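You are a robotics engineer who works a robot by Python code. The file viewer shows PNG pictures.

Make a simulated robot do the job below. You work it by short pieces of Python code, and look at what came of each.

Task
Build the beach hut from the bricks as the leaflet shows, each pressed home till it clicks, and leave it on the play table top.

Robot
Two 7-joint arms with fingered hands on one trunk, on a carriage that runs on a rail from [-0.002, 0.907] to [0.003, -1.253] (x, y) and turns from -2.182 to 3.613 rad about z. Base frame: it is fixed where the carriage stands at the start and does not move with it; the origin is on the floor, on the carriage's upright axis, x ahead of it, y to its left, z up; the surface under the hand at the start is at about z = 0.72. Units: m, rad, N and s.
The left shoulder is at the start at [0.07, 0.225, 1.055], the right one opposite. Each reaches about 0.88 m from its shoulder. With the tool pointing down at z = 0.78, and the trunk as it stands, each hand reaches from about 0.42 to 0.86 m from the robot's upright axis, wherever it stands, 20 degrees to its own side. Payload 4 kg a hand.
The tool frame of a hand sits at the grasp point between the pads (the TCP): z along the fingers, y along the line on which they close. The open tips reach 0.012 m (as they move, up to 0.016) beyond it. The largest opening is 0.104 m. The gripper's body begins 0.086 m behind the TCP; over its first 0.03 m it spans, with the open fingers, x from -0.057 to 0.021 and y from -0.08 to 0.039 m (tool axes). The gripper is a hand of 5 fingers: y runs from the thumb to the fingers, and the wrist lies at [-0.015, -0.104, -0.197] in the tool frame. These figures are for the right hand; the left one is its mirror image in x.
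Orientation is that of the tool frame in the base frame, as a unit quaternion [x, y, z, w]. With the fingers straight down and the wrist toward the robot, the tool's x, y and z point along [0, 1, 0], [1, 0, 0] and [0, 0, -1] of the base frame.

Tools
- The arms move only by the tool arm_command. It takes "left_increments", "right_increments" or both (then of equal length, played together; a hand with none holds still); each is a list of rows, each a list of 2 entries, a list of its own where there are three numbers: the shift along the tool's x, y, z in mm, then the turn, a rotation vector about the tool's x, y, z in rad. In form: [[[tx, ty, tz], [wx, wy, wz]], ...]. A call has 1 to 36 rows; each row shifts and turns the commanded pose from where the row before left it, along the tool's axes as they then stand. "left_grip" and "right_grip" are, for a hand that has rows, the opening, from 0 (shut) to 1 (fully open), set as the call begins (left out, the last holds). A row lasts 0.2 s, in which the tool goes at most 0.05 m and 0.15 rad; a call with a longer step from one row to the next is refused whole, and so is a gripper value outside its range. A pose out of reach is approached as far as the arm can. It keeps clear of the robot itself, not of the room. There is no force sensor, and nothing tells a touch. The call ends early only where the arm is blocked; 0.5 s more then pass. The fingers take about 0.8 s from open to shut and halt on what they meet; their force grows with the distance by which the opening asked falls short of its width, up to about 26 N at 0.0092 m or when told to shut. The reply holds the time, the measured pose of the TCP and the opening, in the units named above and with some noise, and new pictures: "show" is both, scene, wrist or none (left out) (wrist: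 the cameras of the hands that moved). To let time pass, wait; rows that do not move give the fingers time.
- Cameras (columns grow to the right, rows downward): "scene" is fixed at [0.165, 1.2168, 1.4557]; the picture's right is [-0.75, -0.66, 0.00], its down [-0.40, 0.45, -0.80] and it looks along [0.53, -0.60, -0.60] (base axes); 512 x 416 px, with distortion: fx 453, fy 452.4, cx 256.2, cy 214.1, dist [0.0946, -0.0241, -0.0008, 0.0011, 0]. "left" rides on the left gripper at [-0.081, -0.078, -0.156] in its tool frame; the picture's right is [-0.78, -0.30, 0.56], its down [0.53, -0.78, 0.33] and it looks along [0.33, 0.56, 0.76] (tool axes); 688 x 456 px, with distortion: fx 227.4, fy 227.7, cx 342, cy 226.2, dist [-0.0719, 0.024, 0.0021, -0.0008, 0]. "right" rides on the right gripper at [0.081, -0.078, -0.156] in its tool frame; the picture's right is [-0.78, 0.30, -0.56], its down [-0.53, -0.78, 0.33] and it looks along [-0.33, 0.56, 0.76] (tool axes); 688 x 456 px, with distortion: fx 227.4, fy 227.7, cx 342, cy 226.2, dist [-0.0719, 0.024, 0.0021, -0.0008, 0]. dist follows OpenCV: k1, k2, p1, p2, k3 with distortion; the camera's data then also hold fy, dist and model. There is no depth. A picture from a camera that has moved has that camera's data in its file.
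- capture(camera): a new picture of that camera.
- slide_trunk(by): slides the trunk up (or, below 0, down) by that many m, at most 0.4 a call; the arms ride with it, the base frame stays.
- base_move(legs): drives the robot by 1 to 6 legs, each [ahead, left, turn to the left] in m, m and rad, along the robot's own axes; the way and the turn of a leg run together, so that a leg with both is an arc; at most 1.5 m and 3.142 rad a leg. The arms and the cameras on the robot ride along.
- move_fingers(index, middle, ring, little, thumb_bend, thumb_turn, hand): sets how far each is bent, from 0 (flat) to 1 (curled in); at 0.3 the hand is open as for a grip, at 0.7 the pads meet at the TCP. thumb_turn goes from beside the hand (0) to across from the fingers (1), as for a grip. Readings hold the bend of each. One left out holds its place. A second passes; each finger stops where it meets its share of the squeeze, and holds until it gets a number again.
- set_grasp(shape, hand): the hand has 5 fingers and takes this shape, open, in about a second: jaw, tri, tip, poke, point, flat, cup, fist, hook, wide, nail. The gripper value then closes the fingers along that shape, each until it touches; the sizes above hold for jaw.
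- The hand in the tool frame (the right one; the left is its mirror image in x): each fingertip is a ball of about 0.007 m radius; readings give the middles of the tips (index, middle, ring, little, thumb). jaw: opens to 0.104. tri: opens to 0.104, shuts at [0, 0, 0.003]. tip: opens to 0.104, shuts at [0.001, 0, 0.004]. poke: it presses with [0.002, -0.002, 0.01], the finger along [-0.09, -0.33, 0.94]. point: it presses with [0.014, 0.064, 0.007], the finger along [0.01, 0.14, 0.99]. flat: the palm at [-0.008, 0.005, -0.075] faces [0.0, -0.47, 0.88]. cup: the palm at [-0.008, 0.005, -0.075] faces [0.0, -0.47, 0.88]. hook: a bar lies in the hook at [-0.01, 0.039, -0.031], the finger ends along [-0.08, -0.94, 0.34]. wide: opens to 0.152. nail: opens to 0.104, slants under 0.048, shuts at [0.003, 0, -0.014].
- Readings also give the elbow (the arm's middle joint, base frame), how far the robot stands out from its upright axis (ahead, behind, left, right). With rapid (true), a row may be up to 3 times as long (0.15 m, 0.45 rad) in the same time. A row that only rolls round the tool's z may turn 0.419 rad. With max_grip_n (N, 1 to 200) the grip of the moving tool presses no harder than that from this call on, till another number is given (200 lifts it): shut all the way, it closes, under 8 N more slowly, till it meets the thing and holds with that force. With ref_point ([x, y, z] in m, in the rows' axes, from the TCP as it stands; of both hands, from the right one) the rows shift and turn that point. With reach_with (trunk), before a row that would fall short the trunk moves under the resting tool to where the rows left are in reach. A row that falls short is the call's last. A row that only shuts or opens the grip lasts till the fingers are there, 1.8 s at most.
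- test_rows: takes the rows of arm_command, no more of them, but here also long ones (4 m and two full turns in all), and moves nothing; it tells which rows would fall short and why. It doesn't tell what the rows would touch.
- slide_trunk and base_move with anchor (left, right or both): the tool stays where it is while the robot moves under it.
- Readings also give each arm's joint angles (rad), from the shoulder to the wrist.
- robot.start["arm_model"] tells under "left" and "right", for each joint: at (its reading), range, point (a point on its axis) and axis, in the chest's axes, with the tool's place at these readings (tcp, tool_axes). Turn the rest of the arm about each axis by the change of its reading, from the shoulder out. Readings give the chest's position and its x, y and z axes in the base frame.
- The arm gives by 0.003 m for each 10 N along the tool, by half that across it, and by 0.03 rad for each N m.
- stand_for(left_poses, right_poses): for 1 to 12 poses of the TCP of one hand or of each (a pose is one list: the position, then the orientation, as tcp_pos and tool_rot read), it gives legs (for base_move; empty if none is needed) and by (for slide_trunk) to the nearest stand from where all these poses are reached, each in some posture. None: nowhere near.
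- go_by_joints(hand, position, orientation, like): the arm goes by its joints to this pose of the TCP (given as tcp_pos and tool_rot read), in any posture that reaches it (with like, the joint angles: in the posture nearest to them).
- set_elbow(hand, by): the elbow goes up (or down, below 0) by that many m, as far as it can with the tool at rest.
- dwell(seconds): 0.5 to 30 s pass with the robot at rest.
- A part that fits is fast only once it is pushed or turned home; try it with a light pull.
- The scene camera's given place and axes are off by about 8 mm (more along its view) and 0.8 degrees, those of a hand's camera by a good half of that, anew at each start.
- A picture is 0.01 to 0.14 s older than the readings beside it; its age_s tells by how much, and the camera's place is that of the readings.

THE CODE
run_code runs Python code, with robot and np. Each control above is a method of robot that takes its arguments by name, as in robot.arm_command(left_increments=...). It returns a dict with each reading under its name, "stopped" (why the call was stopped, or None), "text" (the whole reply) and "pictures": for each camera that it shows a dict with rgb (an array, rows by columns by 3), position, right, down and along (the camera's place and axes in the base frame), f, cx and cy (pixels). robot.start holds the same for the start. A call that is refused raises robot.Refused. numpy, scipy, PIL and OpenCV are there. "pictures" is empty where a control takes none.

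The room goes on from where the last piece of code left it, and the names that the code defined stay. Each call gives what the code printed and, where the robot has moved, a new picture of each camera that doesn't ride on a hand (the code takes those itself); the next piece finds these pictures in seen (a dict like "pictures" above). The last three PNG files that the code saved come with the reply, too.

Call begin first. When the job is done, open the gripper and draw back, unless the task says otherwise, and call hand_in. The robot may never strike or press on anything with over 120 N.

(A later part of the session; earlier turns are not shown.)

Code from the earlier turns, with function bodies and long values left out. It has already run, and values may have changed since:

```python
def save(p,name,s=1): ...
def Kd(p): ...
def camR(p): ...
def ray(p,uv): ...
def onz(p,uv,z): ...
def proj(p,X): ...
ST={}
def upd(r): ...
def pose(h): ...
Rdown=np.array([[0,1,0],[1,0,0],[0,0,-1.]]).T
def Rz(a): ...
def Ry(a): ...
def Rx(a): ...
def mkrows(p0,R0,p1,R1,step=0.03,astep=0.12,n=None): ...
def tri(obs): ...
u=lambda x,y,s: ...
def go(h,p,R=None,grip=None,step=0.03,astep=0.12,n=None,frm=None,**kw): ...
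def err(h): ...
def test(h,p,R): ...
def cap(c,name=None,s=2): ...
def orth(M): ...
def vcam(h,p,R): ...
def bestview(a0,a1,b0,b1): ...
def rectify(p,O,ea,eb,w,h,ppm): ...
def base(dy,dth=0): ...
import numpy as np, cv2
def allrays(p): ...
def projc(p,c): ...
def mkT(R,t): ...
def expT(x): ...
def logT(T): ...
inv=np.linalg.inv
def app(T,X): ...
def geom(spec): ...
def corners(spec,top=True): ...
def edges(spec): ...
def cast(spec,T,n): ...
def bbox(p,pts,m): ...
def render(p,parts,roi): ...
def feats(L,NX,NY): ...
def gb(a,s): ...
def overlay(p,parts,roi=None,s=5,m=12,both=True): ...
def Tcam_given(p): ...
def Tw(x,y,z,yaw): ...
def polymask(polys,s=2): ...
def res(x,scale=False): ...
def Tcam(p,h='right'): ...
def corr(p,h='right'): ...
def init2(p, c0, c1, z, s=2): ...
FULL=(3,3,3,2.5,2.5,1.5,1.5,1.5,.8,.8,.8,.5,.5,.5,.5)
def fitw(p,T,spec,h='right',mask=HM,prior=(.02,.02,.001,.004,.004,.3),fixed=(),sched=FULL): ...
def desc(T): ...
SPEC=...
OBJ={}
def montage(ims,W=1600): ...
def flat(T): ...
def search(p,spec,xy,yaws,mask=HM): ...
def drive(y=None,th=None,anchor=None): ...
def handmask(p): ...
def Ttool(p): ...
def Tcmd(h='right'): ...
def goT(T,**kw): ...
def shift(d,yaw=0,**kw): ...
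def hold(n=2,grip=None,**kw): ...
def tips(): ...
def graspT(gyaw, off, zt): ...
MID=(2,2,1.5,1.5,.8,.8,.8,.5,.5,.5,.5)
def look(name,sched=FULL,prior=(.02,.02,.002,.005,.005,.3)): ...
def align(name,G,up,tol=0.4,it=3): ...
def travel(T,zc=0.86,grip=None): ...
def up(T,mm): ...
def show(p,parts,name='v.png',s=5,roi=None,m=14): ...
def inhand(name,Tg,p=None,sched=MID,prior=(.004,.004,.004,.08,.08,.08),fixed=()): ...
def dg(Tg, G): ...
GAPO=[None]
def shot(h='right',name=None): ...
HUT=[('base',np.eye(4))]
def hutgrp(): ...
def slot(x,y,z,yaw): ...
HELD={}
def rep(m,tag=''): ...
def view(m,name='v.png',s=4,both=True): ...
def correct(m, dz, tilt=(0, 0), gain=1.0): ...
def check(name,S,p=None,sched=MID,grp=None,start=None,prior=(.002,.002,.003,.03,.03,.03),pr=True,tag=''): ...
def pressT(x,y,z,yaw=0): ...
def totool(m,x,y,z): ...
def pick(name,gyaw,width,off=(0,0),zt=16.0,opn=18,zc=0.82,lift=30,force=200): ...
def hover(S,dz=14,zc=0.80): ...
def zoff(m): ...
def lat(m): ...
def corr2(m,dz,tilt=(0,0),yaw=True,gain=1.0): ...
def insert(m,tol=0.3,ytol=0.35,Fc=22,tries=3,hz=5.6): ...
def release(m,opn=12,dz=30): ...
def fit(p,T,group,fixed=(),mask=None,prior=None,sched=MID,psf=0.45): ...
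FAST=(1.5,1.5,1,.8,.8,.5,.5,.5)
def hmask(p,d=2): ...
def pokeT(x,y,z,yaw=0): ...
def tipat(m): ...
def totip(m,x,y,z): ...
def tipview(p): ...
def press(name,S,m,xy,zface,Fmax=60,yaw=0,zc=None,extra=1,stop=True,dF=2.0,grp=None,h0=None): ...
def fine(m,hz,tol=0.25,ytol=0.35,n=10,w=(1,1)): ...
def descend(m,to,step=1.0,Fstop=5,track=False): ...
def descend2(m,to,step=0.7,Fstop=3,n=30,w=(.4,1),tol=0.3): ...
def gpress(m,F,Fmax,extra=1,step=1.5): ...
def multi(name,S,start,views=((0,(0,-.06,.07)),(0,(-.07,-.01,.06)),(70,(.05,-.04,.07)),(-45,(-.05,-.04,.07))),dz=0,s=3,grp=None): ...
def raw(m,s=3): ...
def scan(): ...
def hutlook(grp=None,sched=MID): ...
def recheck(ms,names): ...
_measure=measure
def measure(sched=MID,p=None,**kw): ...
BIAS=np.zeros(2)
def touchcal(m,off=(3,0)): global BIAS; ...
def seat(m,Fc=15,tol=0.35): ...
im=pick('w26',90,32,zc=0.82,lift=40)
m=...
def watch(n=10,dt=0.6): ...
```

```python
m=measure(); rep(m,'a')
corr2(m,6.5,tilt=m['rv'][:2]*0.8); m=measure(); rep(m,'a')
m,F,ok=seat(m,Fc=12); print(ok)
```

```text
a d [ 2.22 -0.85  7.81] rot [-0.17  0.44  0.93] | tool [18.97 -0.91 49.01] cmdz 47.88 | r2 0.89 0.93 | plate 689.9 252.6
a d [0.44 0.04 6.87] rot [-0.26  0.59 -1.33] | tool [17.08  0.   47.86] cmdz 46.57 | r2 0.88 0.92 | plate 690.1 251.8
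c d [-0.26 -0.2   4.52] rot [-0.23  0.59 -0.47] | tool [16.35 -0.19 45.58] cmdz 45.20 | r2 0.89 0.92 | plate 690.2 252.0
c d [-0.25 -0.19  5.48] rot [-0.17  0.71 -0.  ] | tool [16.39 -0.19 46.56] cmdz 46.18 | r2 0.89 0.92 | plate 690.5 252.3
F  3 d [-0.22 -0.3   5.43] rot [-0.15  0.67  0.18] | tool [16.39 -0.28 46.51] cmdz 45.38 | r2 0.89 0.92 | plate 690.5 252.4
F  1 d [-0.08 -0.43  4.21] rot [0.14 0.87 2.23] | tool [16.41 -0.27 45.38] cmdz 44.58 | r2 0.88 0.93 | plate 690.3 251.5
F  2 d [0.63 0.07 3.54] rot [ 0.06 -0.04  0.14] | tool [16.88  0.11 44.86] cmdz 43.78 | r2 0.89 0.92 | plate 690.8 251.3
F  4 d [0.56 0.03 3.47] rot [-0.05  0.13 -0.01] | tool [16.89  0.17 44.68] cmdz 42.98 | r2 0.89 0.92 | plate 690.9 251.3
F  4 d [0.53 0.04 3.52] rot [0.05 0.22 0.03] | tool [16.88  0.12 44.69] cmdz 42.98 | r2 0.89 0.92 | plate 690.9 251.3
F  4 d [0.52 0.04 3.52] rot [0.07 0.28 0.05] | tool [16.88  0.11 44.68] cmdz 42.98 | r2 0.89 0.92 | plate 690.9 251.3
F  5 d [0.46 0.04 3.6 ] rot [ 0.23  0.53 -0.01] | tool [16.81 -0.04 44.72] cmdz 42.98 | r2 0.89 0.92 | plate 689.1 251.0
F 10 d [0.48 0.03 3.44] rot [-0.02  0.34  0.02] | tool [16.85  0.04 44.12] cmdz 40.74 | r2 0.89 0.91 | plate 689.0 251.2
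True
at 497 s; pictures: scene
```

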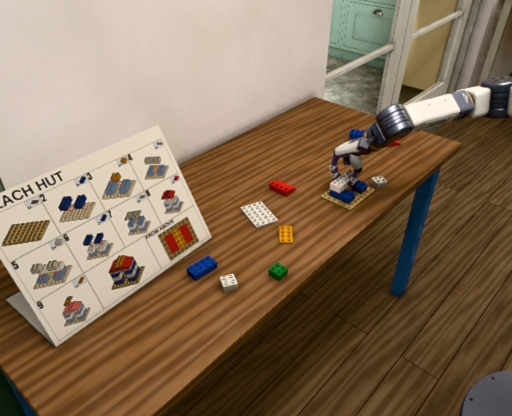

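```python
hold(3,grip=0.0,max_grip_n=200)
m=gpress(m,F+2,33,step=2)
m=release(m,opn=10)
S=HELD['slot']
m=multi('w26',S,up(S,3),views=((0,(0,-.06,.07)),(0,(-.07,-.03,.06)),(70,(.05,-.04,.07))),dz=0.015)
```

```text
F 17 d [ 0.54 -0.08  3.07] rot [-0.22 -0.15  0.01] | tool [16.72  0.15 43.62] cmdz 38.74 | r2 0.88 0.92 | plate 689.6 251.6
F 23 d [ 0.46 -0.05  3.08] rot [-0.23 -0.2  -0.03] | tool [16.68  0.2  43.37] cmdz 36.74 | r2 0.89 0.91 | plate 689.6 251.6
F 30 d [0.32 0.05 3.32] rot [ 0.1   0.24 -0.08] | tool [16.71  0.21 43.4 ] cmdz 34.74 | r2 0.89 0.92 | plate 687.9 251.5
F 35 d [0.4  0.01 3.18] rot [ 0.    0.03 -0.01] | tool [16.72  0.27 43.07] cmdz 32.74 | r2 0.89 0.92 | plate 687.7 251.6
unl d [0.53 0.04 2.94] rot [ 0.03 -0.04  0.08] | tool [16.82  0.17 43.88] cmdz 43.00 | r2 0.89 0.91 | plate 689.2 252.5
dev mm [0.59 0.07 0.22] deg [ 0.49 -0.84  1.49]
rel d [ 0.51 -0.27  2.64] rot [-0.42 -0.   -0.12] | tool [16.65  0.29 74.48] cmdz 73.00 | r2 0.89 0.92 | plate 689.7 252.6
 d [0.58 0.1  3.18] rot [-0.03  0.16  0.06] | tool [  2.14 -59.41  88.73] cmdz 86.28 | r2 0.87 0.95 | plate 688.4 253.4
 d [ 0.91 -0.01  2.61] rot [-0.15  0.41 -0.04] | tool [-69.07 -27.85  76.97] cmdz 75.49 | r2 0.90 0.95 | plate 688.9 252.6
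 d [0.26 0.27 3.21] rot [0.05 0.3  0.17] | tool [ 52.3  -39.88  87.55] cmdz 85.92 | r2 0.89 0.95 | plate 687.6 251.2
ALL [0.36 0.17 3.33] [-0.03  0.28  0.08]
at 514 s; pictures: scene
```

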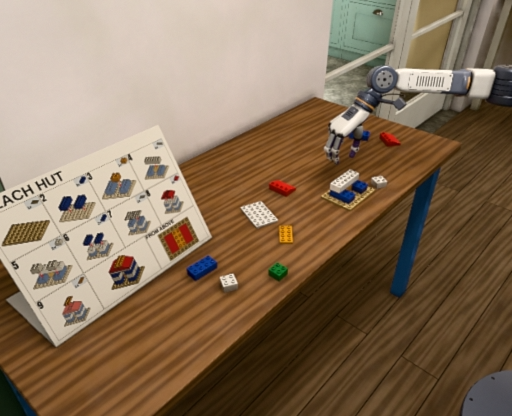

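```python
m=press('w26',S,m,(14.5,24),44.8,Fmax=56,zc=0.80,h0=3.3)
m=press('w26',S,m,(14.5,-24),44.8,Fmax=62,h0=3.0)
show(m['p'],m['parts'],s=3,m=5)
```

```text
p d [ 0.77 -0.41  2.51] rot [-0.44 -0.8  -0.09] | tool [14.96 24.54 63.1 ] cmdz 62.28 | r2 0.89 0.88 | plate 688.2 251.2
F  8 d [ 0.81 -0.37  2.39] rot [-0.05 -0.78  0.02] | tool [15.21 24.46 61.65] cmdz 58.28 | r2 0.89 0.87 | plate 687.6 252.1
F 16 d [ 0.85 -0.5   2.28] rot [-0.63 -1.56  0.  ] | tool [15.23 24.86 60.98] cmdz 55.28 | r2 0.89 0.88 | plate 689.0 252.8
F 14 d [ 1.06 -0.65  2.38] rot [-2.67 -4.71  0.02] | tool [15.38 24.81 57.37] cmdz 52.28 | r2 0.89 0.87 | plate 687.7 252.1
F 24 d [ 0.96 -0.59  2.68] rot [-2.84 -4.67  0.04] | tool [15.58 24.86 57.16] cmdz 49.28 | r2 0.89 0.88 | plate 687.2 253.4
F 31 d [ 0.78 -0.43  3.11] rot [-3.72 -4.38  0.07] | tool [16.13 25.23 56.39] cmdz 46.28 | r2 0.89 0.88 | plate 687.6 251.9
F 39 d [ 0.75 -0.45  2.85] rot [-3.96 -3.1  -0.  ] | tool [16.63 26.08 55.92] cmdz 43.28 | r2 0.89 0.86 | plate 687.5 250.7
F 45 d [ 0.67 -0.37  2.66] rot [-3.98 -2.11  0.01] | tool [16.96 26.15 55.68] cmdz 41.28 | r2 0.89 0.86 | plate 687.5 250.7
F 51 d [ 0.69 -0.39  2.31] rot [-3.8  -1.35 -0.02] | tool [17.54 26.12 55.29] cmdz 39.28 | r2 0.89 0.87 | plate 688.0 252.5
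F 57 d [ 0.64 -0.36  2.16] rot [-3.61 -1.33 -0.04] | tool [17.56 26.14 55.19] cmdz 37.28 | r2 0.89 0.87 | plate 688.5 252.8
up d [ 0.62 -0.38  2.26] rot [-3.64 -1.31 -0.08] | tool [15.79 23.85 64.75] cmdz 63.37 | r2 0.89 0.87 | plate 687.5 250.7
p d [ 0.6  -0.05  2.38] rot [-3.12 -0.78  0.04] | tool [ 14.9  -23.62  62.46] cmdz 61.67 | r2 0.89 0.92 | plate 687.9 250.5
F  8 d [ 0.62 -0.12  2.32] rot [-3.19 -0.8  -0.03] | tool [ 15.08 -23.34  58.73] cmdz 55.67 | r2 0.88 0.91 | plate 687.4 251.7
F 13 d [ 0.64 -0.03  2.2 ] rot [-2.77 -0.83  0.1 ] | tool [ 15.13 -23.05  58.47] cmdz 53.67 | r2 0.88 0.91 | plate 687.4 251.3
F 21 d [ 0.67 -0.05  1.83] rot [-2.2  -1.15  0.07] | tool [ 15.51 -23.1   57.65] cmdz 50.67 | r2 0.88 0.91 | plate 687.8 251.7
F 29 d [ 0.67 -0.02  1.58] rot [-1.81 -1.55  0.01] | tool [ 15.7  -23.12  57.03] cmdz 47.67 | r2 0.88 0.91 | plate 687.2 251.4
F 37 d [ 0.6  -0.12  1.63] rot [-1.85 -1.86 -0.1 ] | tool [ 16.09 -23.05  56.54] cmdz 44.67 | r2 0.88 0.92 | plate 687.2 251.4
F 40 d [ 0.75 -0.04  0.53] rot [ 0.11 -4.32 -0.04] | tool [ 16.44 -23.24  54.36] cmdz 41.67 | r2 0.88 0.91 | plate 686.8 250.7
F 46 d [ 0.76 -0.1   0.51] rot [ 0.11 -4.3  -0.05] | tool [ 16.51 -23.2   54.29] cmdz 39.67 | r2 0.88 0.91 | plate 686.2 251.1
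F 52 d [0.82 0.   0.37] rot [ 0.38 -4.31  0.08] | tool [ 17.05 -23.03  53.99] cmdz 37.67 | r2 0.89 0.91 | plate 686.2 251.1
F 58 d [ 0.84 -0.07  0.34] rot [ 0.26 -4.36  0.02] | tool [ 16.98 -23.06  53.98] cmdz 35.67 | r2 0.88 0.91 | plate 686.5 251.4
F 64 d [ 0.72 -0.06  0.46] rot [ 0.24 -4.19  0.02] | tool [ 17.54 -22.88  53.66] cmdz 33.67 | r2 0.88 0.91 | plate 686.5 251.3
up d [ 0.73 -0.12  0.52] rot [-0.03 -4.18 -0.07] | tool [ 15.23 -23.62  62.66] cmdz 61.87 | r2 0.88 0.91 | plate 686.8 251.0
at 554 s; pictures: scene, v.png
```

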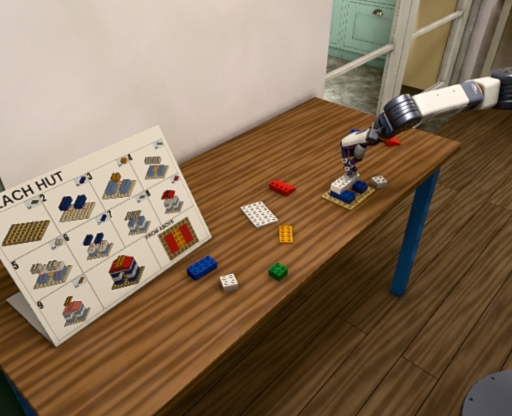

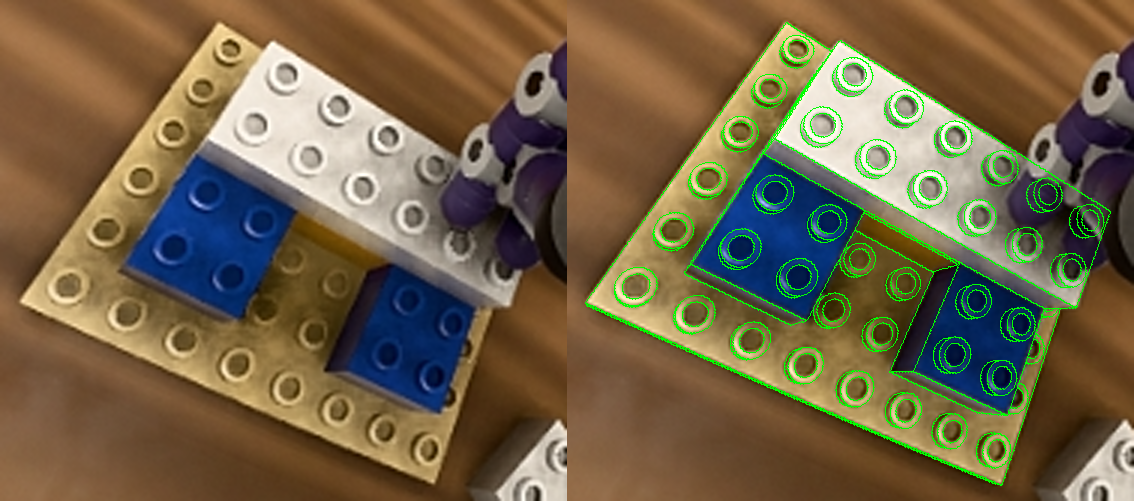

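```python
shift([0,0,10],step=0.01)
m=press('w26',S,m,(24,-2),44.8,Fmax=68,yaw=90,h0=1.8,zc=0.795,extra=2)
show(m['p'],m['parts'],s=3,m=5)
```

```text
p d [0.31 0.36 0.7 ] rot [ 0.32 -3.77  0.19] | tool [23.43 -2.07 61.36] cmdz 60.73 | r2 0.89 0.90 | plate 686.9 251.1
F 10 d [0.39 0.33 0.7 ] rot [ 0.3  -3.89  0.17] | tool [23.53 -1.76 56.33] cmdz 52.73 | r2 0.89 0.90 | plate 687.8 250.8
F 19 d [0.39 0.29 0.85] rot [ 0.26 -3.88  0.18] | tool [23.27 -0.9  55.98] cmdz 49.73 | r2 0.89 0.90 | plate 686.6 252.0
F 28 d [0.4  0.31 0.83] rot [ 0.35 -3.92  0.19] | tool [23.16 -0.41 55.63] cmdz 46.73 | r2 0.89 0.89 | plate 686.5 252.0
F 36 d [0.43 0.32 0.7 ] rot [ 0.36 -3.86  0.19] | tool [22.98  0.23 55.24] cmdz 43.73 | r2 0.89 0.90 | plate 686.8 250.5
F 45 d [0.31 0.26 0.6 ] rot [ 0.39 -2.72  0.15] | tool [23.09  0.64 54.81] cmdz 40.73 | r2 0.89 0.89 | plate 686.8 251.5
F 48 d [ 0.26  0.33 -0.04] rot [ 0.59 -0.01  0.18] | tool [23.78  1.09 53.77] cmdz 38.73 | r2 0.89 0.89 | plate 686.0 252.0
F 54 d [0.23 0.29 0.04] rot [ 0.52 -0.03  0.16] | tool [23.74  1.35 53.66] cmdz 36.73 | r2 0.89 0.89 | plate 686.1 252.1
F 61 d [0.27 0.26 0.  ] rot [0.46 0.   0.12] | tool [23.65  1.59 53.52] cmdz 34.73 | r2 0.89 0.90 | plate 687.4 251.0
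up d [0.26 0.29 0.17] rot [ 0.47 -0.11  0.16] | tool [24.32 -1.75 63.35] cmdz 61.89 | r2 0.89 0.91 | plate 687.4 251.7
at 574 s; pictures: scene, v.png
```

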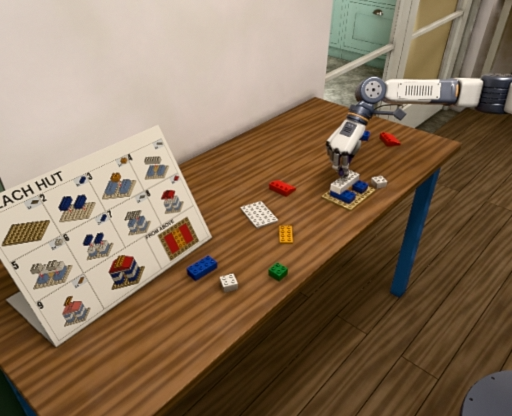

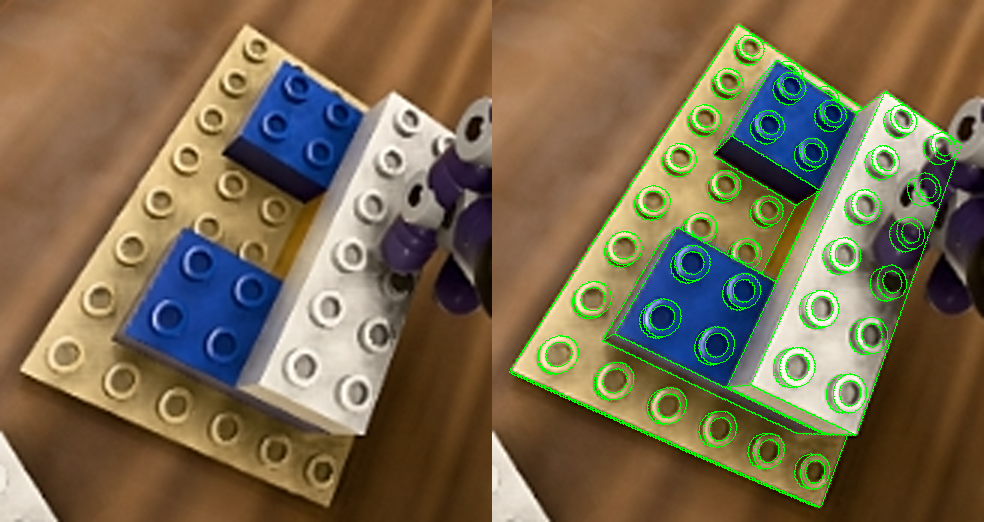

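```python
shift([0,0,15],step=0.01,grip=.082/.104)
V3=((70,(.05,-.04,.07)),(0,(0,-.06,.07)),(0,(-.07,-.03,.06)),(-45,(-.05,-.04,.07)))
m=multi('w26',S,S,views=V3,dz=0.015)
montage([raw(k) for k in m['ms']],1200).save('v.png')
```

```text
d [0.2  0.09 0.56] rot [ 0.13 -0.05  0.16] | tool [ 51.59 -40.81  86.62] cmdz 85.53 | r2 0.89 0.95 | plate 687.8 250.6
 d [0.5  0.08 0.18] rot [ 0.26 -0.09  0.07] | tool [  1.08 -61.23  86.68] cmdz 84.61 | r2 0.87 0.95 | plate 686.1 250.8
 d [ 0.54 -0.02 -0.  ] rot [ 0.1  -0.02  0.07] | tool [-70.92 -31.14  77.62] cmdz 76.06 | r2 0.89 0.95 | plate 686.4 251.3
 d [ 0.43 -0.08  0.14] rot [ 0.17 -0.13  0.01] | tool [-50.16 -39.57  87.94] cmdz 86.52 | r2 0.87 0.95 | plate 687.8 252.0
ALL [0.3  0.08 0.43] [ 0.17 -0.07  0.08]
at 586 s; pictures: scene, v.png
```

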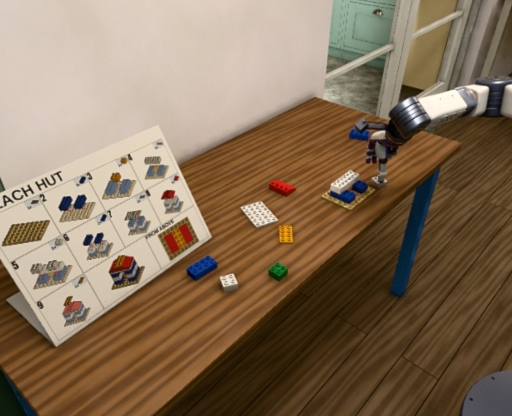

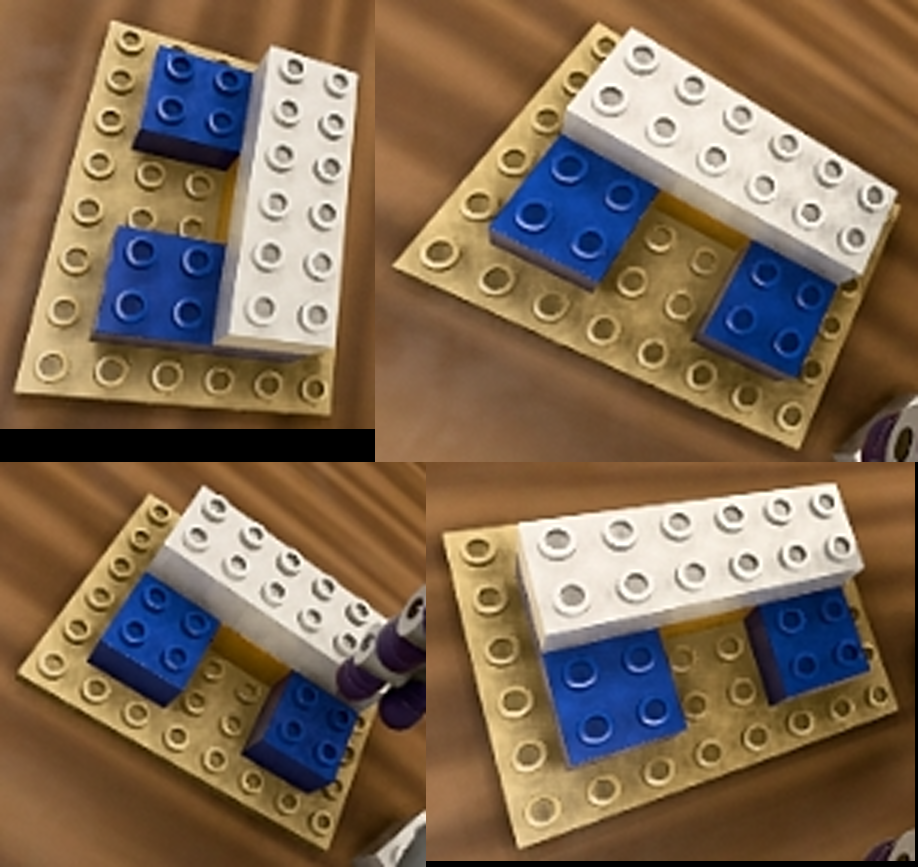

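```python
HUT.append(('w26',S))
im=pick('wB',-90,32,off=(3.5,0),opn=14,zc=0.81,lift=50,force=12); HELD['e']=0
HELD['slot']=slot(-16,-32,25.6,180)
travel(up(OBJ['base']@slot(-20,-32,25.6,180)@HELD['G0'],26),zc=0.80)
m=measure(FULL); rep(m,'hover')
BIAS=np.array([-3.,0]); corr2(m,14,tilt=m['rv'][:2]*0.5); m=measure(); rep(m,'a')
m=touchcal(m,(-3,0))
montage([im,view(m,None,s=3)],1300).save('v.png')
```

```text
wB r2 0.90 xyz 650.8 151.2 719.8 yaw 61.25 tilt -0.30 0.24 | corr [-2.03  0.57 -2.42] [-0.26 -0.07 -0.11]
wB r2 0.90 xyz 649.7 151.8 717.9 yaw 61.24 tilt -0.32 0.05 | corr [ 0.2  -0.29  0.2 ] [ 0.09  0.24 -0.07]
wB r2 0.82 xyz 649.1 150.9 719.1 yaw 60.77 tilt 0.10 0.46 | corr [-0.48 -0.15 -0.85] [ 0.14  0.32 -0.37]
open dev mm [-0.96 -0.25 -0.59] deg [0.02 0.95 0.19] 0.82
lift dev mm [-0.71  0.06  0.47] deg [ 0.11  0.55 -1.39] 0.87 0.0275 [[6.9, 19.7, 3.8], [-9.0, 19.9, 4.1], [-0.2, -22.1, 2.2]]
hover d [-0.37  0.34 26.29] rot [ 0.05 -0.47 -1.56] | tool [-20.07 -32.1   67.95] cmdz 68.24 | r2 0.86 0.88 | plate 687.6 251.0
a d [-4.78 -1.24 16.87] rot [-1.02  1.33 -0.2 ] | tool [-23.72 -33.24  58.15] cmdz 55.96 | r2 0.75 0.88 | plate 688.1 252.3
a d [-1.68  0.95  6.04] rot [ 0.88 -1.04 -0.21] | tool [-21.28 -31.49  46.99] cmdz 47.03 | r2 0.88 0.86 | plate 685.9 250.9
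a d [-2.43  0.29  5.64] rot [ 0.5  -0.92  0.35] | tool [-22.18 -32.24  46.95] cmdz 47.02 | r2 0.88 0.86 | plate 687.2 251.4
F -1 d [-2.4   0.34  4.36] rot [ 0.46 -0.64  0.41] | tool [-22.08 -32.2   45.7 ] cmdz 46.02 | r2 0.88 0.87 | plate 685.9 250.9
F -2 d [-1.42  0.01  3.25] rot [-0.15 -2.84  1.09] | tool [-22.16 -32.13  44.41] cmdz 45.02 | r2 0.87 0.87 | plate 687.4 251.8
F  0 d [-1.53 -0.05  3.13] rot [-0.19 -3.11  0.74] | tool [-22.2  -32.07  44.02] cmdz 44.02 | r2 0.88 0.86 | plate 687.5 251.8
F  3 d [-1.65 -0.14  3.48] rot [-0.33 -3.15  0.7 ] | tool [-22.27 -32.06  43.99] cmdz 43.02 | r2 0.88 0.85 | plate 686.8 250.4
F  6 d [-1.57 -0.06  3.24] rot [-0.43 -3.24  0.6 ] | tool [-22.26 -31.93  43.78] cmdz 42.02 | r2 0.88 0.85 | plate 686.7 250.4
F  9 d [-1.58  0.15  3.3 ] rot [ 0.15 -3.14  1.43] | tool [-22.19 -31.75  43.67] cmdz 41.02 | r2 0.88 0.85 | plate 686.8 250.4
e 1.2339256449083753 [ 0.4237  0.4336 -0.7952]
u d [-2.12  0.01  4.7 ] rot [ 0.5  -2.58  1.74] | tool [-22.26 -31.79  45.16] cmdz 45.55 | r2 0.88 0.86 | plate 687.2 251.8
at 615 s; pictures: scene, v.png
```

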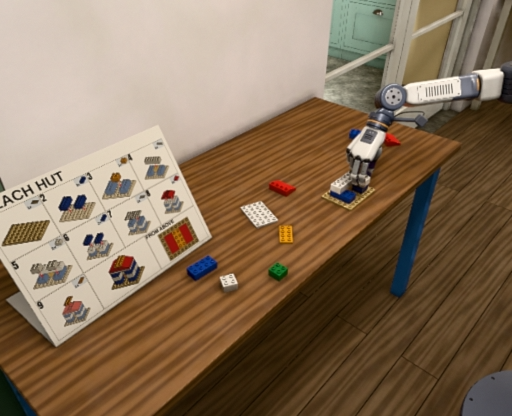

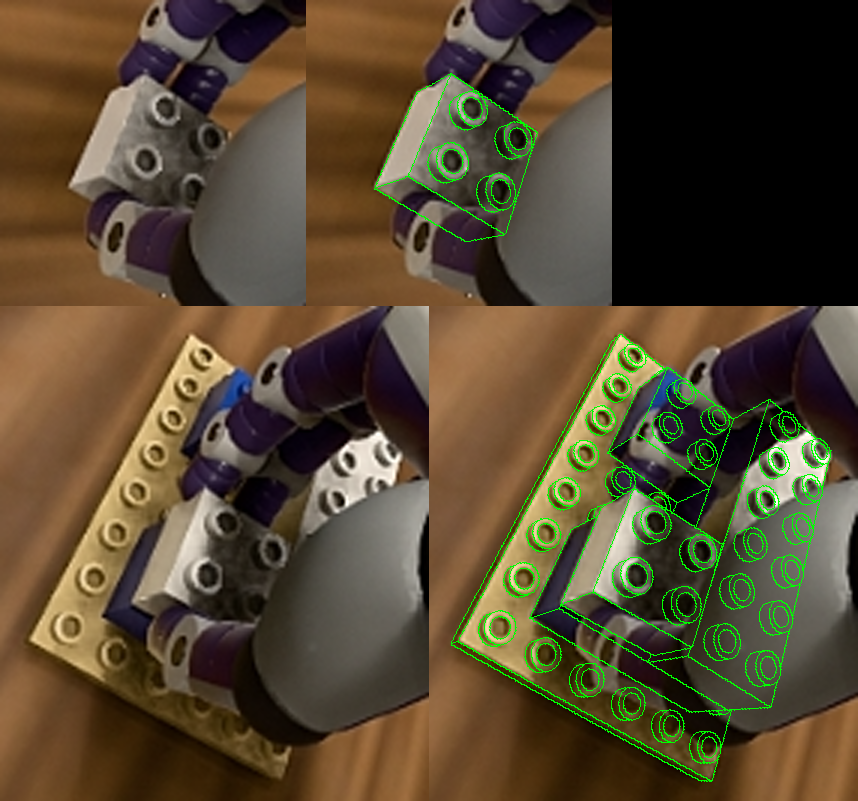

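```python
HELD['e']=0.5
shift([0,0,2]); m=measure(); rep(m,'u')
BIAS=np.array([-1.,0]); corr2(m,6.5,tilt=m['rv'][:2]*0.85); m=measure(); rep(m,'a')
BIAS=np.array([0.,0])
m,F,ok=seat(m,Fc=10); print(ok); view(m,s=3);
```

```text
u d [-1.97  0.09  6.67] rot [ 0.12 -2.51  0.82] | tool [-22.28 -31.91  47.46] cmdz 47.55 | r2 0.88 0.87 | plate 686.9 250.7
a d [-1.17 -0.01  5.96] rot [ 0.3  -0.33  0.28] | tool [-20.94 -32.17  47.14] cmdz 47.53 | r2 0.87 0.85 | plate 687.1 251.8
c d [-0.25  0.56  5.96] rot [ 0.33 -0.43  0.2 ] | tool [-20.12 -31.66  47.27] cmdz 47.53 | r2 0.87 0.86 | plate 686.1 250.8
c d [ 0.3  -0.06  5.96] rot [ 0.37 -0.45  0.26] | tool [-19.6  -32.33  47.32] cmdz 47.53 | r2 0.87 0.87 | plate 686.9 250.4
F -2 d [ 0.3  -0.25  4.81] rot [ 0.3  -0.41  0.24] | tool [-19.54 -32.41  46.06] cmdz 46.73 | r2 0.87 0.86 | plate 686.2 250.7
F -2 d [ 0.22 -0.29  3.9 ] rot [ 0.2  -0.56  0.15] | tool [-19.61 -32.35  45.03] cmdz 45.93 | r2 0.87 0.85 | plate 687.9 251.7
F  1 d [ 0.23 -0.26  3.95] rot [ 0.16 -0.52  0.16] | tool [-19.61 -32.33  45.12] cmdz 45.13 | r2 0.87 0.85 | plate 687.8 251.7
F  9 d [-1.31 -0.76  5.61] rot [-0.37  0.49  0.02] | tool [-20.93 -32.7   46.85] cmdz 44.33 | r2 0.76 0.83 | plate 687.8 252.7
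F -2 d [0.35 0.36 3.14] rot [-0.02 -0.03  0.04] | tool [-19.56 -31.58  44.44] cmdz 45.13 | r2 0.87 0.85 | plate 686.7 252.1
F  1 d [0.29 0.24 3.27] rot [-0.16 -0.16  0.02] | tool [-19.58 -31.57  44.38] cmdz 44.33 | r2 0.86 0.85 | plate 686.7 252.1
F  2 d [0.3  0.25 3.07] rot [ 0.33 -0.11  0.23] | tool [-19.49 -31.61  43.9 ] cmdz 43.53 | r2 0.87 0.84 | plate 686.6 252.1
F  4 d [0.42 0.35 2.81] rot [0.44 0.16 0.42] | tool [-19.43 -31.68  43.79] cmdz 42.73 | r2 0.87 0.85 | plate 686.9 250.5
F  7 d [0.39 0.38 2.46] rot [ 0.72 -0.73  0.26] | tool [-19.56 -31.53  42.9 ] cmdz 41.01 | r2 0.87 0.84 | plate 687.4 250.7
True
at 628 s; pictures: scene, v.png
```

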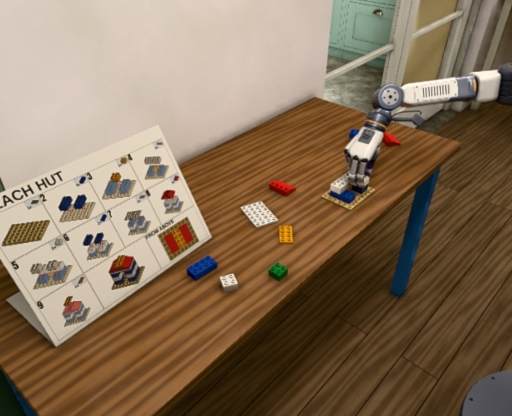

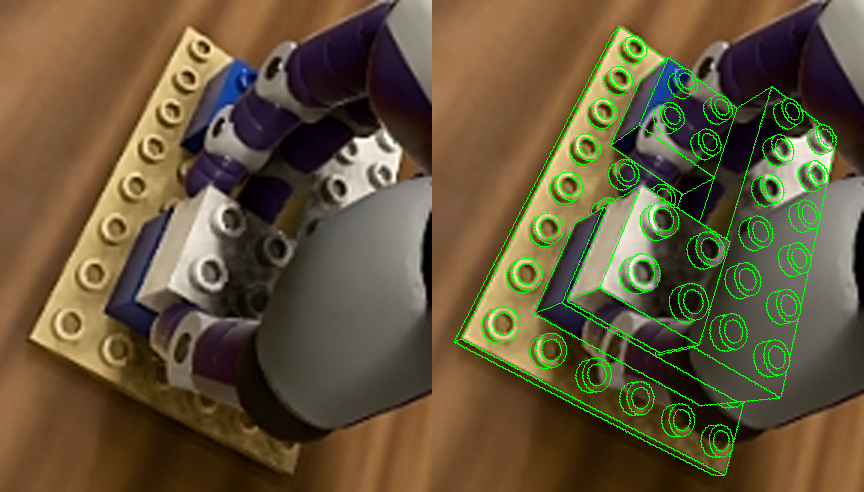

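```python
_fit2=fit
def fit(p,T,group,fixed=(),mask=None,prior=None,sched=MID,psf=0.45):
    g=_fit2(p,T,group,fixed=fixed,mask=mask,prior=prior,sched=sched,psf=psf)
    if g is not None and len(group)>1 and g['r2']<0.83 and sched[-1]<=0.8:
        for s in(-1,1):
            T2=g['T'].copy(); T2[:3,3]*=1+s*0.0025/np.linalg.norm(T2[:3,3])
            g2=_fit2(p,T2,group,fixed=fixed,mask=mask,prior=prior,sched=(2,1.5,1,.8,.8,.5,.5,.5),psf=psf)
            if g2 is not None and g2['r2']>g['r2']+0.005: g=g2
            if g['r2']>0.84: break
    return g
hold(3,grip=0.0,max_grip_n=200)
m=gpress(m,F+2,44,extra=3)
m=release(m,opn=10); S=HELD['slot']
show(m['p'],m['parts'],s=3,m=5)
```

```text
F 13 d [0.41 0.37 2.23] rot [ 0.4  -1.31 -0.02] | tool [-19.85 -31.67  42.52] cmdz 39.51 | r2 0.87 0.80 | plate 687.4 250.8
F 17 d [0.32 0.24 2.23] rot [ 0.33 -1.62 -0.13] | tool [-19.93 -31.62  42.24] cmdz 38.01 | r2 0.86 0.79 | plate 686.6 251.7
F 21 d [ 0.15 -0.08  2.37] rot [ 0.13 -2.37 -0.24] | tool [-20.09 -31.64  41.87] cmdz 36.51 | r2 0.87 0.79 | plate 687.9 250.5
F 19 d [ 0.33  0.59 -0.22] rot [ 0.88 -1.81 -0.13] | tool [-20.   -31.58  39.91] cmdz 35.01 | r2 0.87 0.76 | plate 686.8 251.2
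F 23 d [ 0.12  0.46 -0.38] rot [ 0.49 -1.1  -0.01] | tool [-19.99 -31.5   39.48] cmdz 33.51 | r2 0.87 0.78 | plate 686.7 251.3
F 27 d [ 0.12  0.95 -0.92] rot [ 1.18 -0.17  0.17] | tool [-19.94 -31.44  39.19] cmdz 32.01 | r2 0.88 0.76 | plate 686.5 251.6
F 31 d [ 0.2   1.17 -1.33] rot [1.42 0.04 0.27] | tool [-19.87 -31.41  38.98] cmdz 30.51 | r2 0.88 0.76 | plate 686.4 251.6
unl d [ 0.05  0.31 -0.33] rot [ 0.23 -0.44  0.08] | tool [-19.92 -31.51  39.8 ] cmdz 39.49 | r2 0.88 0.78 | plate 687.6 251.3
dev mm [-1.03  0.25  1.17] deg [ 0.5   1.84 -1.08]
rel d [ 0.31  0.62 -0.92] rot [ 0.52 -0.32 -0.14] | tool [-19.68 -31.91  69.28] cmdz 69.49 | r2 0.87 0.88 | plate 687.9 252.0
at 640 s; pictures: scene, v.png
```

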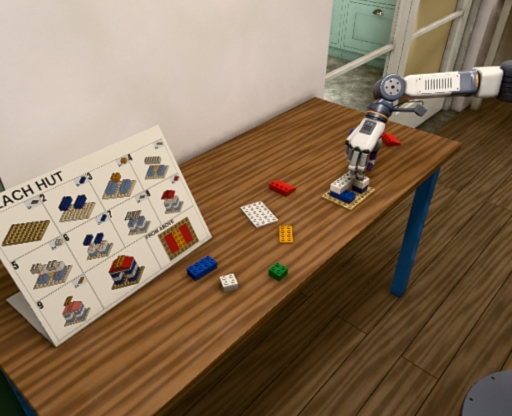

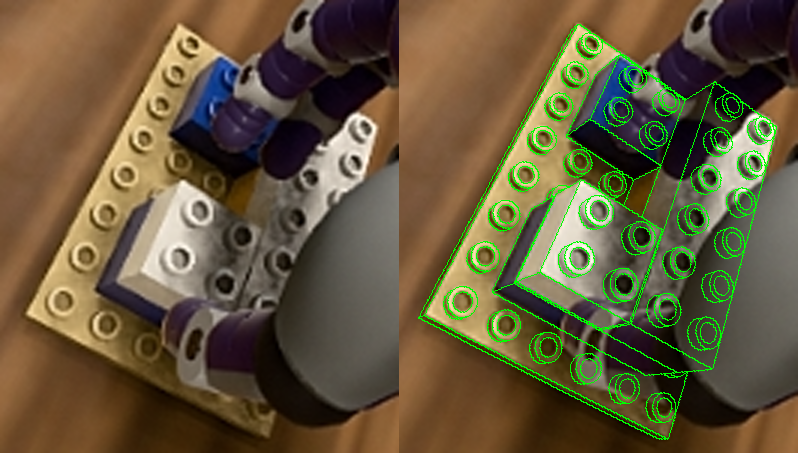

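```python
hold(3,grip=.082/.104)
m=multi('wB',S,S,views=V3[:3],dz=0.015)
HUT.append(('wB',S))
go('right',[0.64,0.22,0.83],Rz(30)@Rdown)
drive(y=0.45); print(ST['robot x, y, heading'])
im=pick('wA',90,32,off=(-3.5,0),opn=16,zc=0.82,lift=50,force=12); HELD['e']=0.5
HELD['slot']=slot(-16,32,25.6,0)
travel(up(OBJ['base']@slot(-20,32,25.6,0)@HELD['G0'],28),zc=0.81)
m=measure(FULL); rep(m,'hover')
montage([im,view(m,None,s=3)],1300).save('v.png')
```

```text
d [ 0.35  1.49 -2.06] rot [ 2.5  -0.28 -0.05] | tool [ 50.61 -40.77  87.36] cmdz 86.20 | r2 0.91 0.95 | plate 687.7 251.0
 d [ 0.69 -0.01 -0.98] rot [ 0.03 -1.59 -0.22] | tool [ -0.36 -61.85  84.89] cmdz 85.11 | r2 0.89 0.92 | plate 687.4 251.4
 d [ 1.17 -0.07 -0.18] rot [-0.56 -2.4  -0.33] | tool [-70.17 -29.59  75.89] cmdz 76.29 | r2 0.90 0.92 | plate 687.2 251.1
ALL [0.28 0.57 0.5 ] [ 0.88 -1.3  -0.15]
[-0.0007, 0.453, 0.613]
wA r2 0.94 xyz 687.6 731.5 718.5 yaw -27.76 tilt 0.35 -0.35 | corr [ 1.8   1.6  -1.34] [-0.08 -0.04 -0.06]
wA r2 0.93 xyz 686.8 732.5 719.4 yaw -27.82 tilt 0.28 -0.27 | corr [0.31 0.04 0.03] [-0.09 -0.02 -0.05]
wA r2 0.86 xyz 687.5 731.7 719.2 yaw -27.99 tilt 0.10 -0.57 | corr [ 0.15 -0.28 -1.8 ] [-0.15 -0.14 -0.18]
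open dev mm [ 0.22 -0.06 -0.04] deg [ 0.27 -0.47 -0.23] 0.85
lift dev mm [-0.37 -0.75  0.72] deg [-1.15 -0.03 -0.83] 0.89 0.0271 [[8.3, 20.5, 4.2], [-9.0, 18.9, 4.0], [0.3, -22.0, 2.7]]
hover d [-4.18 -1.93 27.78] rot [-0.51 -0.14 -0.62] | tool [-23.14  30.81  68.15] cmdz 70.37 | r2 0.85 0.84 | plate 688.4 251.5
at 672 s; pictures: scene, v.png
```

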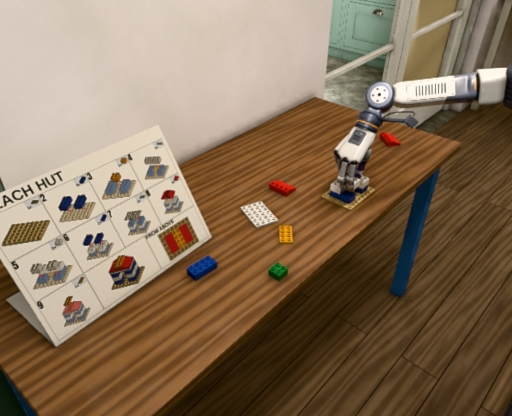

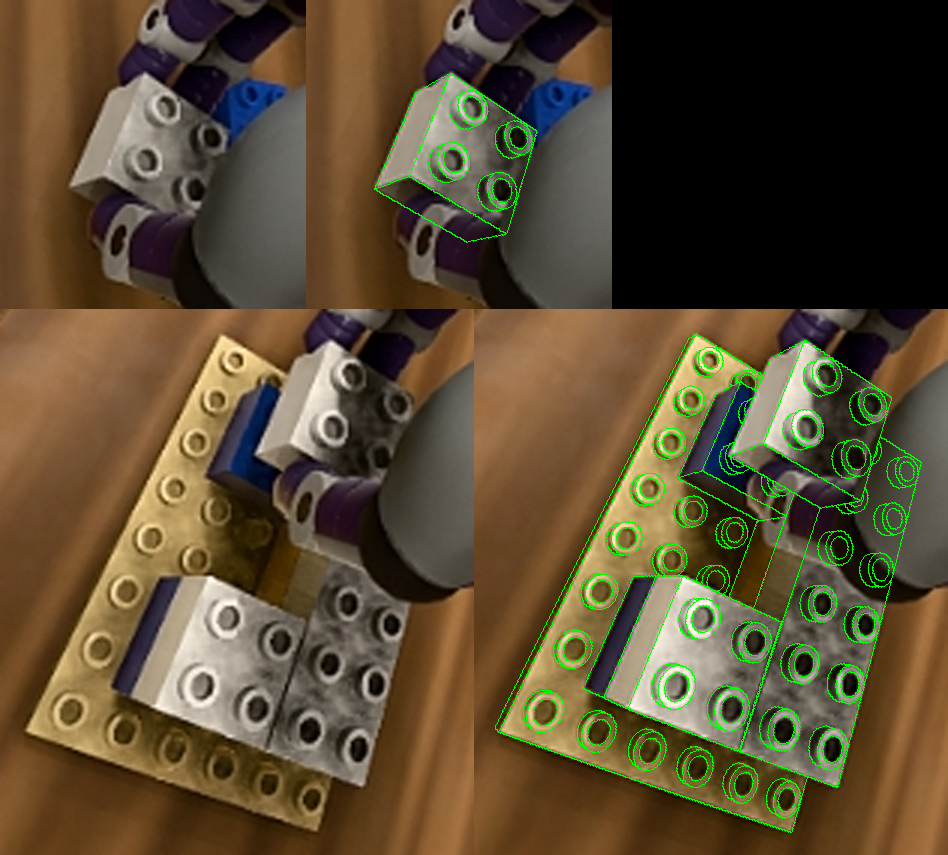

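```python
BIAS=np.array([-2.5,0]); corr2(m,14,tilt=m['rv'][:2]*0.6); m=measure(); rep(m,'a')
BIAS=np.array([-1.2,0]); corr2(m,7,tilt=m['rv'][:2]*0.4); m=measure(); rep(m,'a')
BIAS=np.array([0.1,0.15])
m,F,ok=seat(m,Fc=10); print(ok); view(m,s=3);
```

```text
a d [-3.39  0.16 14.06] rot [-0.01 -0.02 -2.26] | tool [-22.07  32.9   54.86] cmdz 56.60 | r2 0.84 0.87 | plate 688.6 250.8
a d [-0.46 -0.08  7.31] rot [ 0.09 -0.25  1.64] | tool [-19.71  32.36  48.18] cmdz 49.54 | r2 0.85 0.87 | plate 686.8 252.3
c d [0.36 0.68 5.24] rot [ 0.17 -0.32  0.62] | tool [-18.88  33.15  46.06] cmdz 47.72 | r2 0.86 0.87 | plate 686.6 251.9
c d [0.58 0.25 5.12] rot [ 0.22 -0.2   0.43] | tool [-18.73  32.59  46.14] cmdz 47.72 | r2 0.86 0.88 | plate 687.9 252.8
c d [ 0.13 -0.03  5.42] rot [-0.47  0.69  1.34] | tool [-19.24  32.49  46.08] cmdz 47.72 | r2 0.85 0.87 | plate 687.3 251.2
c d [0.21 0.1  5.3 ] rot [-0.41  0.57  0.8 ] | tool [-19.23  32.53  46.13] cmdz 47.72 | r2 0.85 0.87 | plate 688.7 252.8
c d [-0.53 -0.96  5.44] rot [-0.34  0.21 -0.82] | tool [-20.    31.74  46.09] cmdz 47.72 | r2 0.85 0.86 | plate 687.1 251.3
c d [0.61 0.32 5.02] rot [-0.08  0.1  -0.27] | tool [-18.97  32.77  45.94] cmdz 47.72 | r2 0.84 0.86 | plate 689.0 251.9
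F -1 d [0.51 0.11 4.14] rot [-0.32  0.01 -0.34] | tool [-19.04  32.73  44.91] cmdz 46.92 | r2 0.86 0.86 | plate 687.9 251.4
F -1 d [0.17 0.13 3.63] rot [-0.29 -0.05 -0.08] | tool [-19.3   32.83  44.08] cmdz 46.12 | r2 0.85 0.85 | plate 688.4 251.1
F  2 d [0.18 0.12 3.6 ] rot [-0.29 -0.07 -0.08] | tool [-19.29  32.83  44.03] cmdz 45.32 | r2 0.85 0.85 | plate 688.4 251.1
F  3 d [0.24 0.28 3.07] rot [-0.16 -0.74  0.25] | tool [-19.52  32.86  43.58] cmdz 44.52 | r2 0.85 0.85 | plate 687.9 252.7
F  5 d [0.38 0.4  2.79] rot [-0.08 -0.85  0.2 ] | tool [-19.51  32.84  43.48] cmdz 43.72 | r2 0.85 0.84 | plate 688.0 252.8
F  8 d [0.29 0.39 2.72] rot [ 0.03 -1.13  0.25] | tool [-19.6   32.92  43.01] cmdz 42.26 | r2 0.85 0.84 | plate 687.9 252.2
True
at 686 s; pictures: scene, v.png
```

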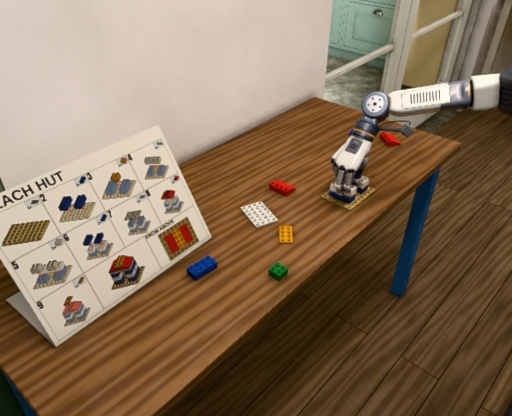

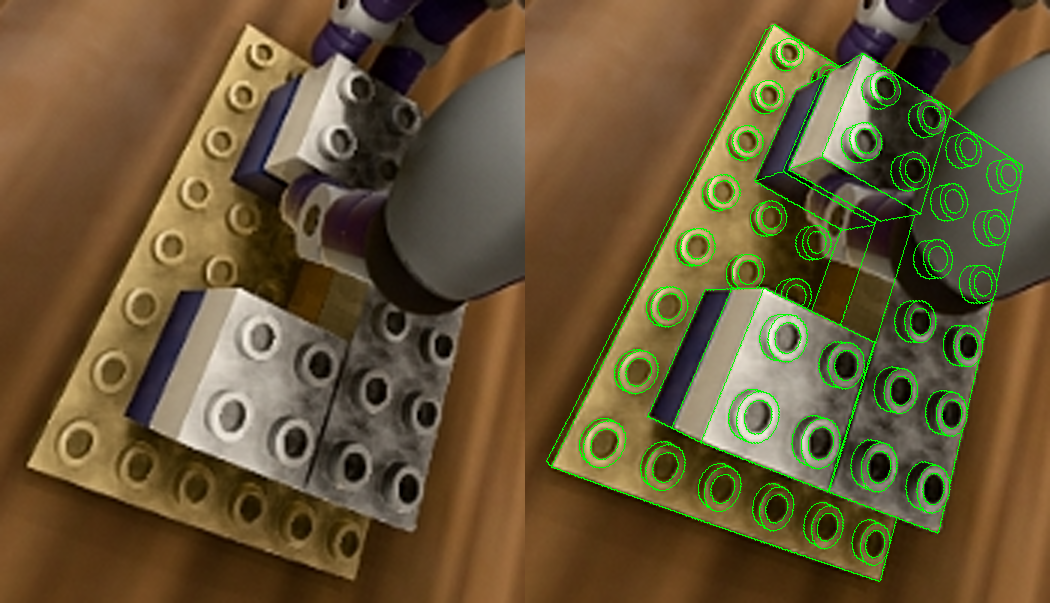

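```python
hold(3,grip=0.0,max_grip_n=200)
m=gpress(m,F+2,44,extra=4)
m=release(m,opn=8); S=HELD['slot']
HUT.append(('wA',S))
m=press('wA',S,m,(-8,30),44.8,Fmax=42,yaw=90,h0=0.5,stop=False,dF=2.5)
S2=dict(HUT)['wB']; m['rel']=S2
shift([0,0,6])
m=press('wB',S2,m,(-8,-34),44.8,Fmax=42,yaw=90,h0=0.5,stop=False,dF=2.5)
```

```text
F 14 d [0.33 0.37 2.49] rot [ 0.46 -1.16  0.56] | tool [-19.19  32.97  42.53] cmdz 40.76 | r2 0.85 0.83 | plate 687.2 252.1
F 18 d [0.22 0.24 2.75] rot [ 0.51 -1.49  0.53] | tool [-19.21  33.    42.27] cmdz 39.26 | r2 0.85 0.82 | plate 687.2 252.0
F 21 d [0.05 0.04 2.57] rot [ 0.57 -2.77  0.53] | tool [-19.51  32.88  41.72] cmdz 37.76 | r2 0.85 0.82 | plate 687.9 251.6
F 21 d [0.28 1.03 0.03] rot [ 1.95 -2.12  0.62] | tool [-19.34  32.96  40.04] cmdz 36.26 | r2 0.85 0.78 | plate 687.0 252.7
F 24 d [ 0.4   0.89 -0.39] rot [ 1.26 -1.92  0.59] | tool [-19.23  32.99  39.51] cmdz 34.76 | r2 0.85 0.80 | plate 687.0 252.7
F 28 d [ 0.14  0.46 -0.14] rot [ 0.81 -0.85  0.63] | tool [-19.06  33.02  39.17] cmdz 33.26 | r2 0.86 0.82 | plate 687.3 251.9
F 32 d [ 0.89  1.04 -1.31] rot [ 1.14 -1.12  0.21] | tool [-18.83  32.95  38.93] cmdz 31.76 | r2 0.85 0.80 | plate 687.3 251.8
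F 36 d [ 0.33  0.99 -0.92] rot [ 1.46 -0.44  0.67] | tool [-19.55  32.79  38.72] cmdz 30.26 | r2 0.85 0.79 | plate 686.8 251.7
unl d [ 0.27  1.13 -1.09] rot [ 1.33 -0.    0.82] | tool [-19.73  32.79  39.91] cmdz 40.80 | r2 0.86 0.77 | plate 687.0 252.1
dev mm [0.78 0.39 0.21] deg [ 1.07 -0.27 -0.31]
rel d [ 0.14  0.41 -0.8 ] rot [ 0.43 -0.07  0.47] | tool [-19.43  32.44  69.22] cmdz 70.80 | r2 0.85 0.86 | plate 686.8 250.3
p d [ 0.16  0.36 -1.01] rot [ 0.51  0.2  -0.17] | tool [-8.69 29.82 60.42] cmdz 62.03 | r2 0.87 0.89 | plate 687.0 251.7
F 13 d [ 0.11  0.24 -0.77] rot [ 0.31  0.13 -0.19] | tool [-8.44 30.25 59.31] cmdz 57.03 | r2 0.87 0.89 | plate 688.1 252.0
F 25 d [ 0.19  0.45 -1.41] rot [ 0.26  0.42 -0.14] | tool [-8.5  30.18 59.12] cmdz 53.28 | r2 0.87 0.89 | plate 688.5 251.9
F 33 d [ 0.1   0.22 -0.96] rot [ 0.12  0.25 -0.13] | tool [-8.49 29.99 59.01] cmdz 50.78 | r2 0.87 0.89 | plate 686.5 250.6
F 41 d [ 0.16  0.36 -1.06] rot [ 0.39  0.23 -0.18] | tool [-8.49 29.8  58.93] cmdz 48.28 | r2 0.87 0.89 | plate 688.3 251.8
F 42 d [ 0.12  0.32 -0.96] rot [ 0.23  0.19 -0.08] | tool [-8.89 31.28 56.86] cmdz 45.78 | r2 0.87 0.89 | plate 687.1 251.1
up d [ 0.13  0.42 -0.9 ] rot [0.54 0.11 0.07] | tool [-8.65 30.22 66.42] cmdz 67.46 | r2 0.86 0.89 | plate 687.6 251.4
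p d [ 0.39  0.37 -0.33] rot [ 0.62 -0.53 -0.19] | tool [ -8.4  -34.23  60.75] cmdz 60.87 | r2 0.87 0.89 | plate 687.0 251.1
F  5 d [ 0.39  0.36 -0.61] rot [ 0.55 -0.31 -0.42] | tool [ -8.03 -34.    57.3 ] cmdz 55.87 | r2 0.88 0.90 | plate 687.5 251.2
F 12 d [ 1.04  2.02 -2.83] rot [ 1.96 -0.14 -0.02] | tool [ -8.03 -33.81  56.93] cmdz 53.37 | r2 0.87 0.91 | plate 687.4 251.1
F 23 d [ 1.83  2.54 -2.94] rot [ 2.83 -1.98  0.26] | tool [ -8.09 -33.58  56.54] cmdz 49.62 | r2 0.87 0.90 | plate 687.7 251.6
F 31 d [ 2.37  3.02 -3.56] rot [ 2.99 -2.79  0.42] | tool [ -8.16 -33.31  56.42] cmdz 47.12 | r2 0.87 0.90 | plate 687.1 250.9
F 39 d [ 2.26  2.76 -3.34] rot [ 2.73 -2.74  0.12] | tool [ -8.12 -33.34  56.3 ] cmdz 44.62 | r2 0.88 0.89 | plate 687.1 250.9
F 47 d [ 2.37  3.24 -3.9 ] rot [ 3.19 -2.63  0.45] | tool [ -8.14 -33.18  56.16] cmdz 42.12 | r2 0.88 0.90 | plate 687.6 252.3
up d [ 1.68  2.69 -2.98] rot [ 3.24 -1.92  0.53] | tool [ -7.64 -34.56  65.42] cmdz 65.28 | r2 0.87 0.90 | plate 687.3 251.1
at 730 s; pictures: scene
```

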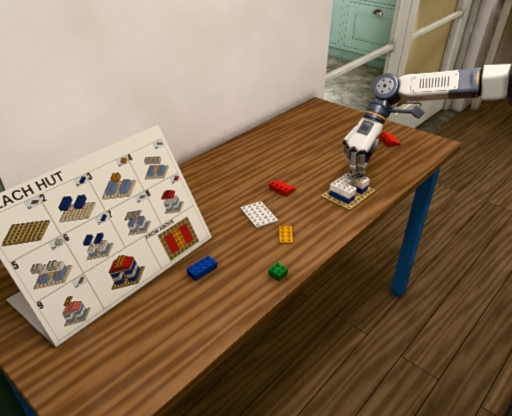

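```python
shift([0,0,15],step=0.01,grip=.082/.104)
m=multi('wA',S,S,views=((70,(.05,-.02,.07)),(0,(0,-.06,.07)),(0,(-.07,-.03,.06)),(-45,(-.06,-.04,.07))),dz=0.015)
recheck(m['ms'],['wB','w26'])
montage([raw(k) for k in m['ms']],1200).save('v.png')
```

```text
d [ 0.13  1.71 -2.38] rot [1.46 0.06 0.4 ] | tool [ 50.68 -20.31  85.81] cmdz 85.49 | r2 0.90 0.96 | plate 688.3 251.6
 d [ 0.12 -0.15 -0.18] rot [-0.12 -0.87  0.25] | tool [  2.   -60.45  84.82] cmdz 84.60 | r2 0.91 0.96 | plate 688.1 251.2
 d [ 1.1  -0.24 -0.96] rot [-0.51 -1.37  0.12] | tool [-69.16 -31.94  75.6 ] cmdz 75.29 | r2 0.90 0.96 | plate 686.6 252.6
 d [-0.02 -0.02 -0.38] rot [ 0.07 -0.66  0.27] | tool [-60.99 -40.    86.21] cmdz 85.63 | r2 0.91 0.95 | plate 687.7 251.1
ALL [-0.    0.04  0.29] [ 0.19 -0.79  0.25]
wB [ 0.62  0.13 -0.14] [ 0.04 -1.6  -0.23] [ 0.1  -0.89 -0.31 -0.91]
w26 [0.22 0.07 0.41] [ 0.25 -0.25  0.07] [ 0.2   0.21  0.15 -0.06]
at 742 s; pictures: scene, v.png
```

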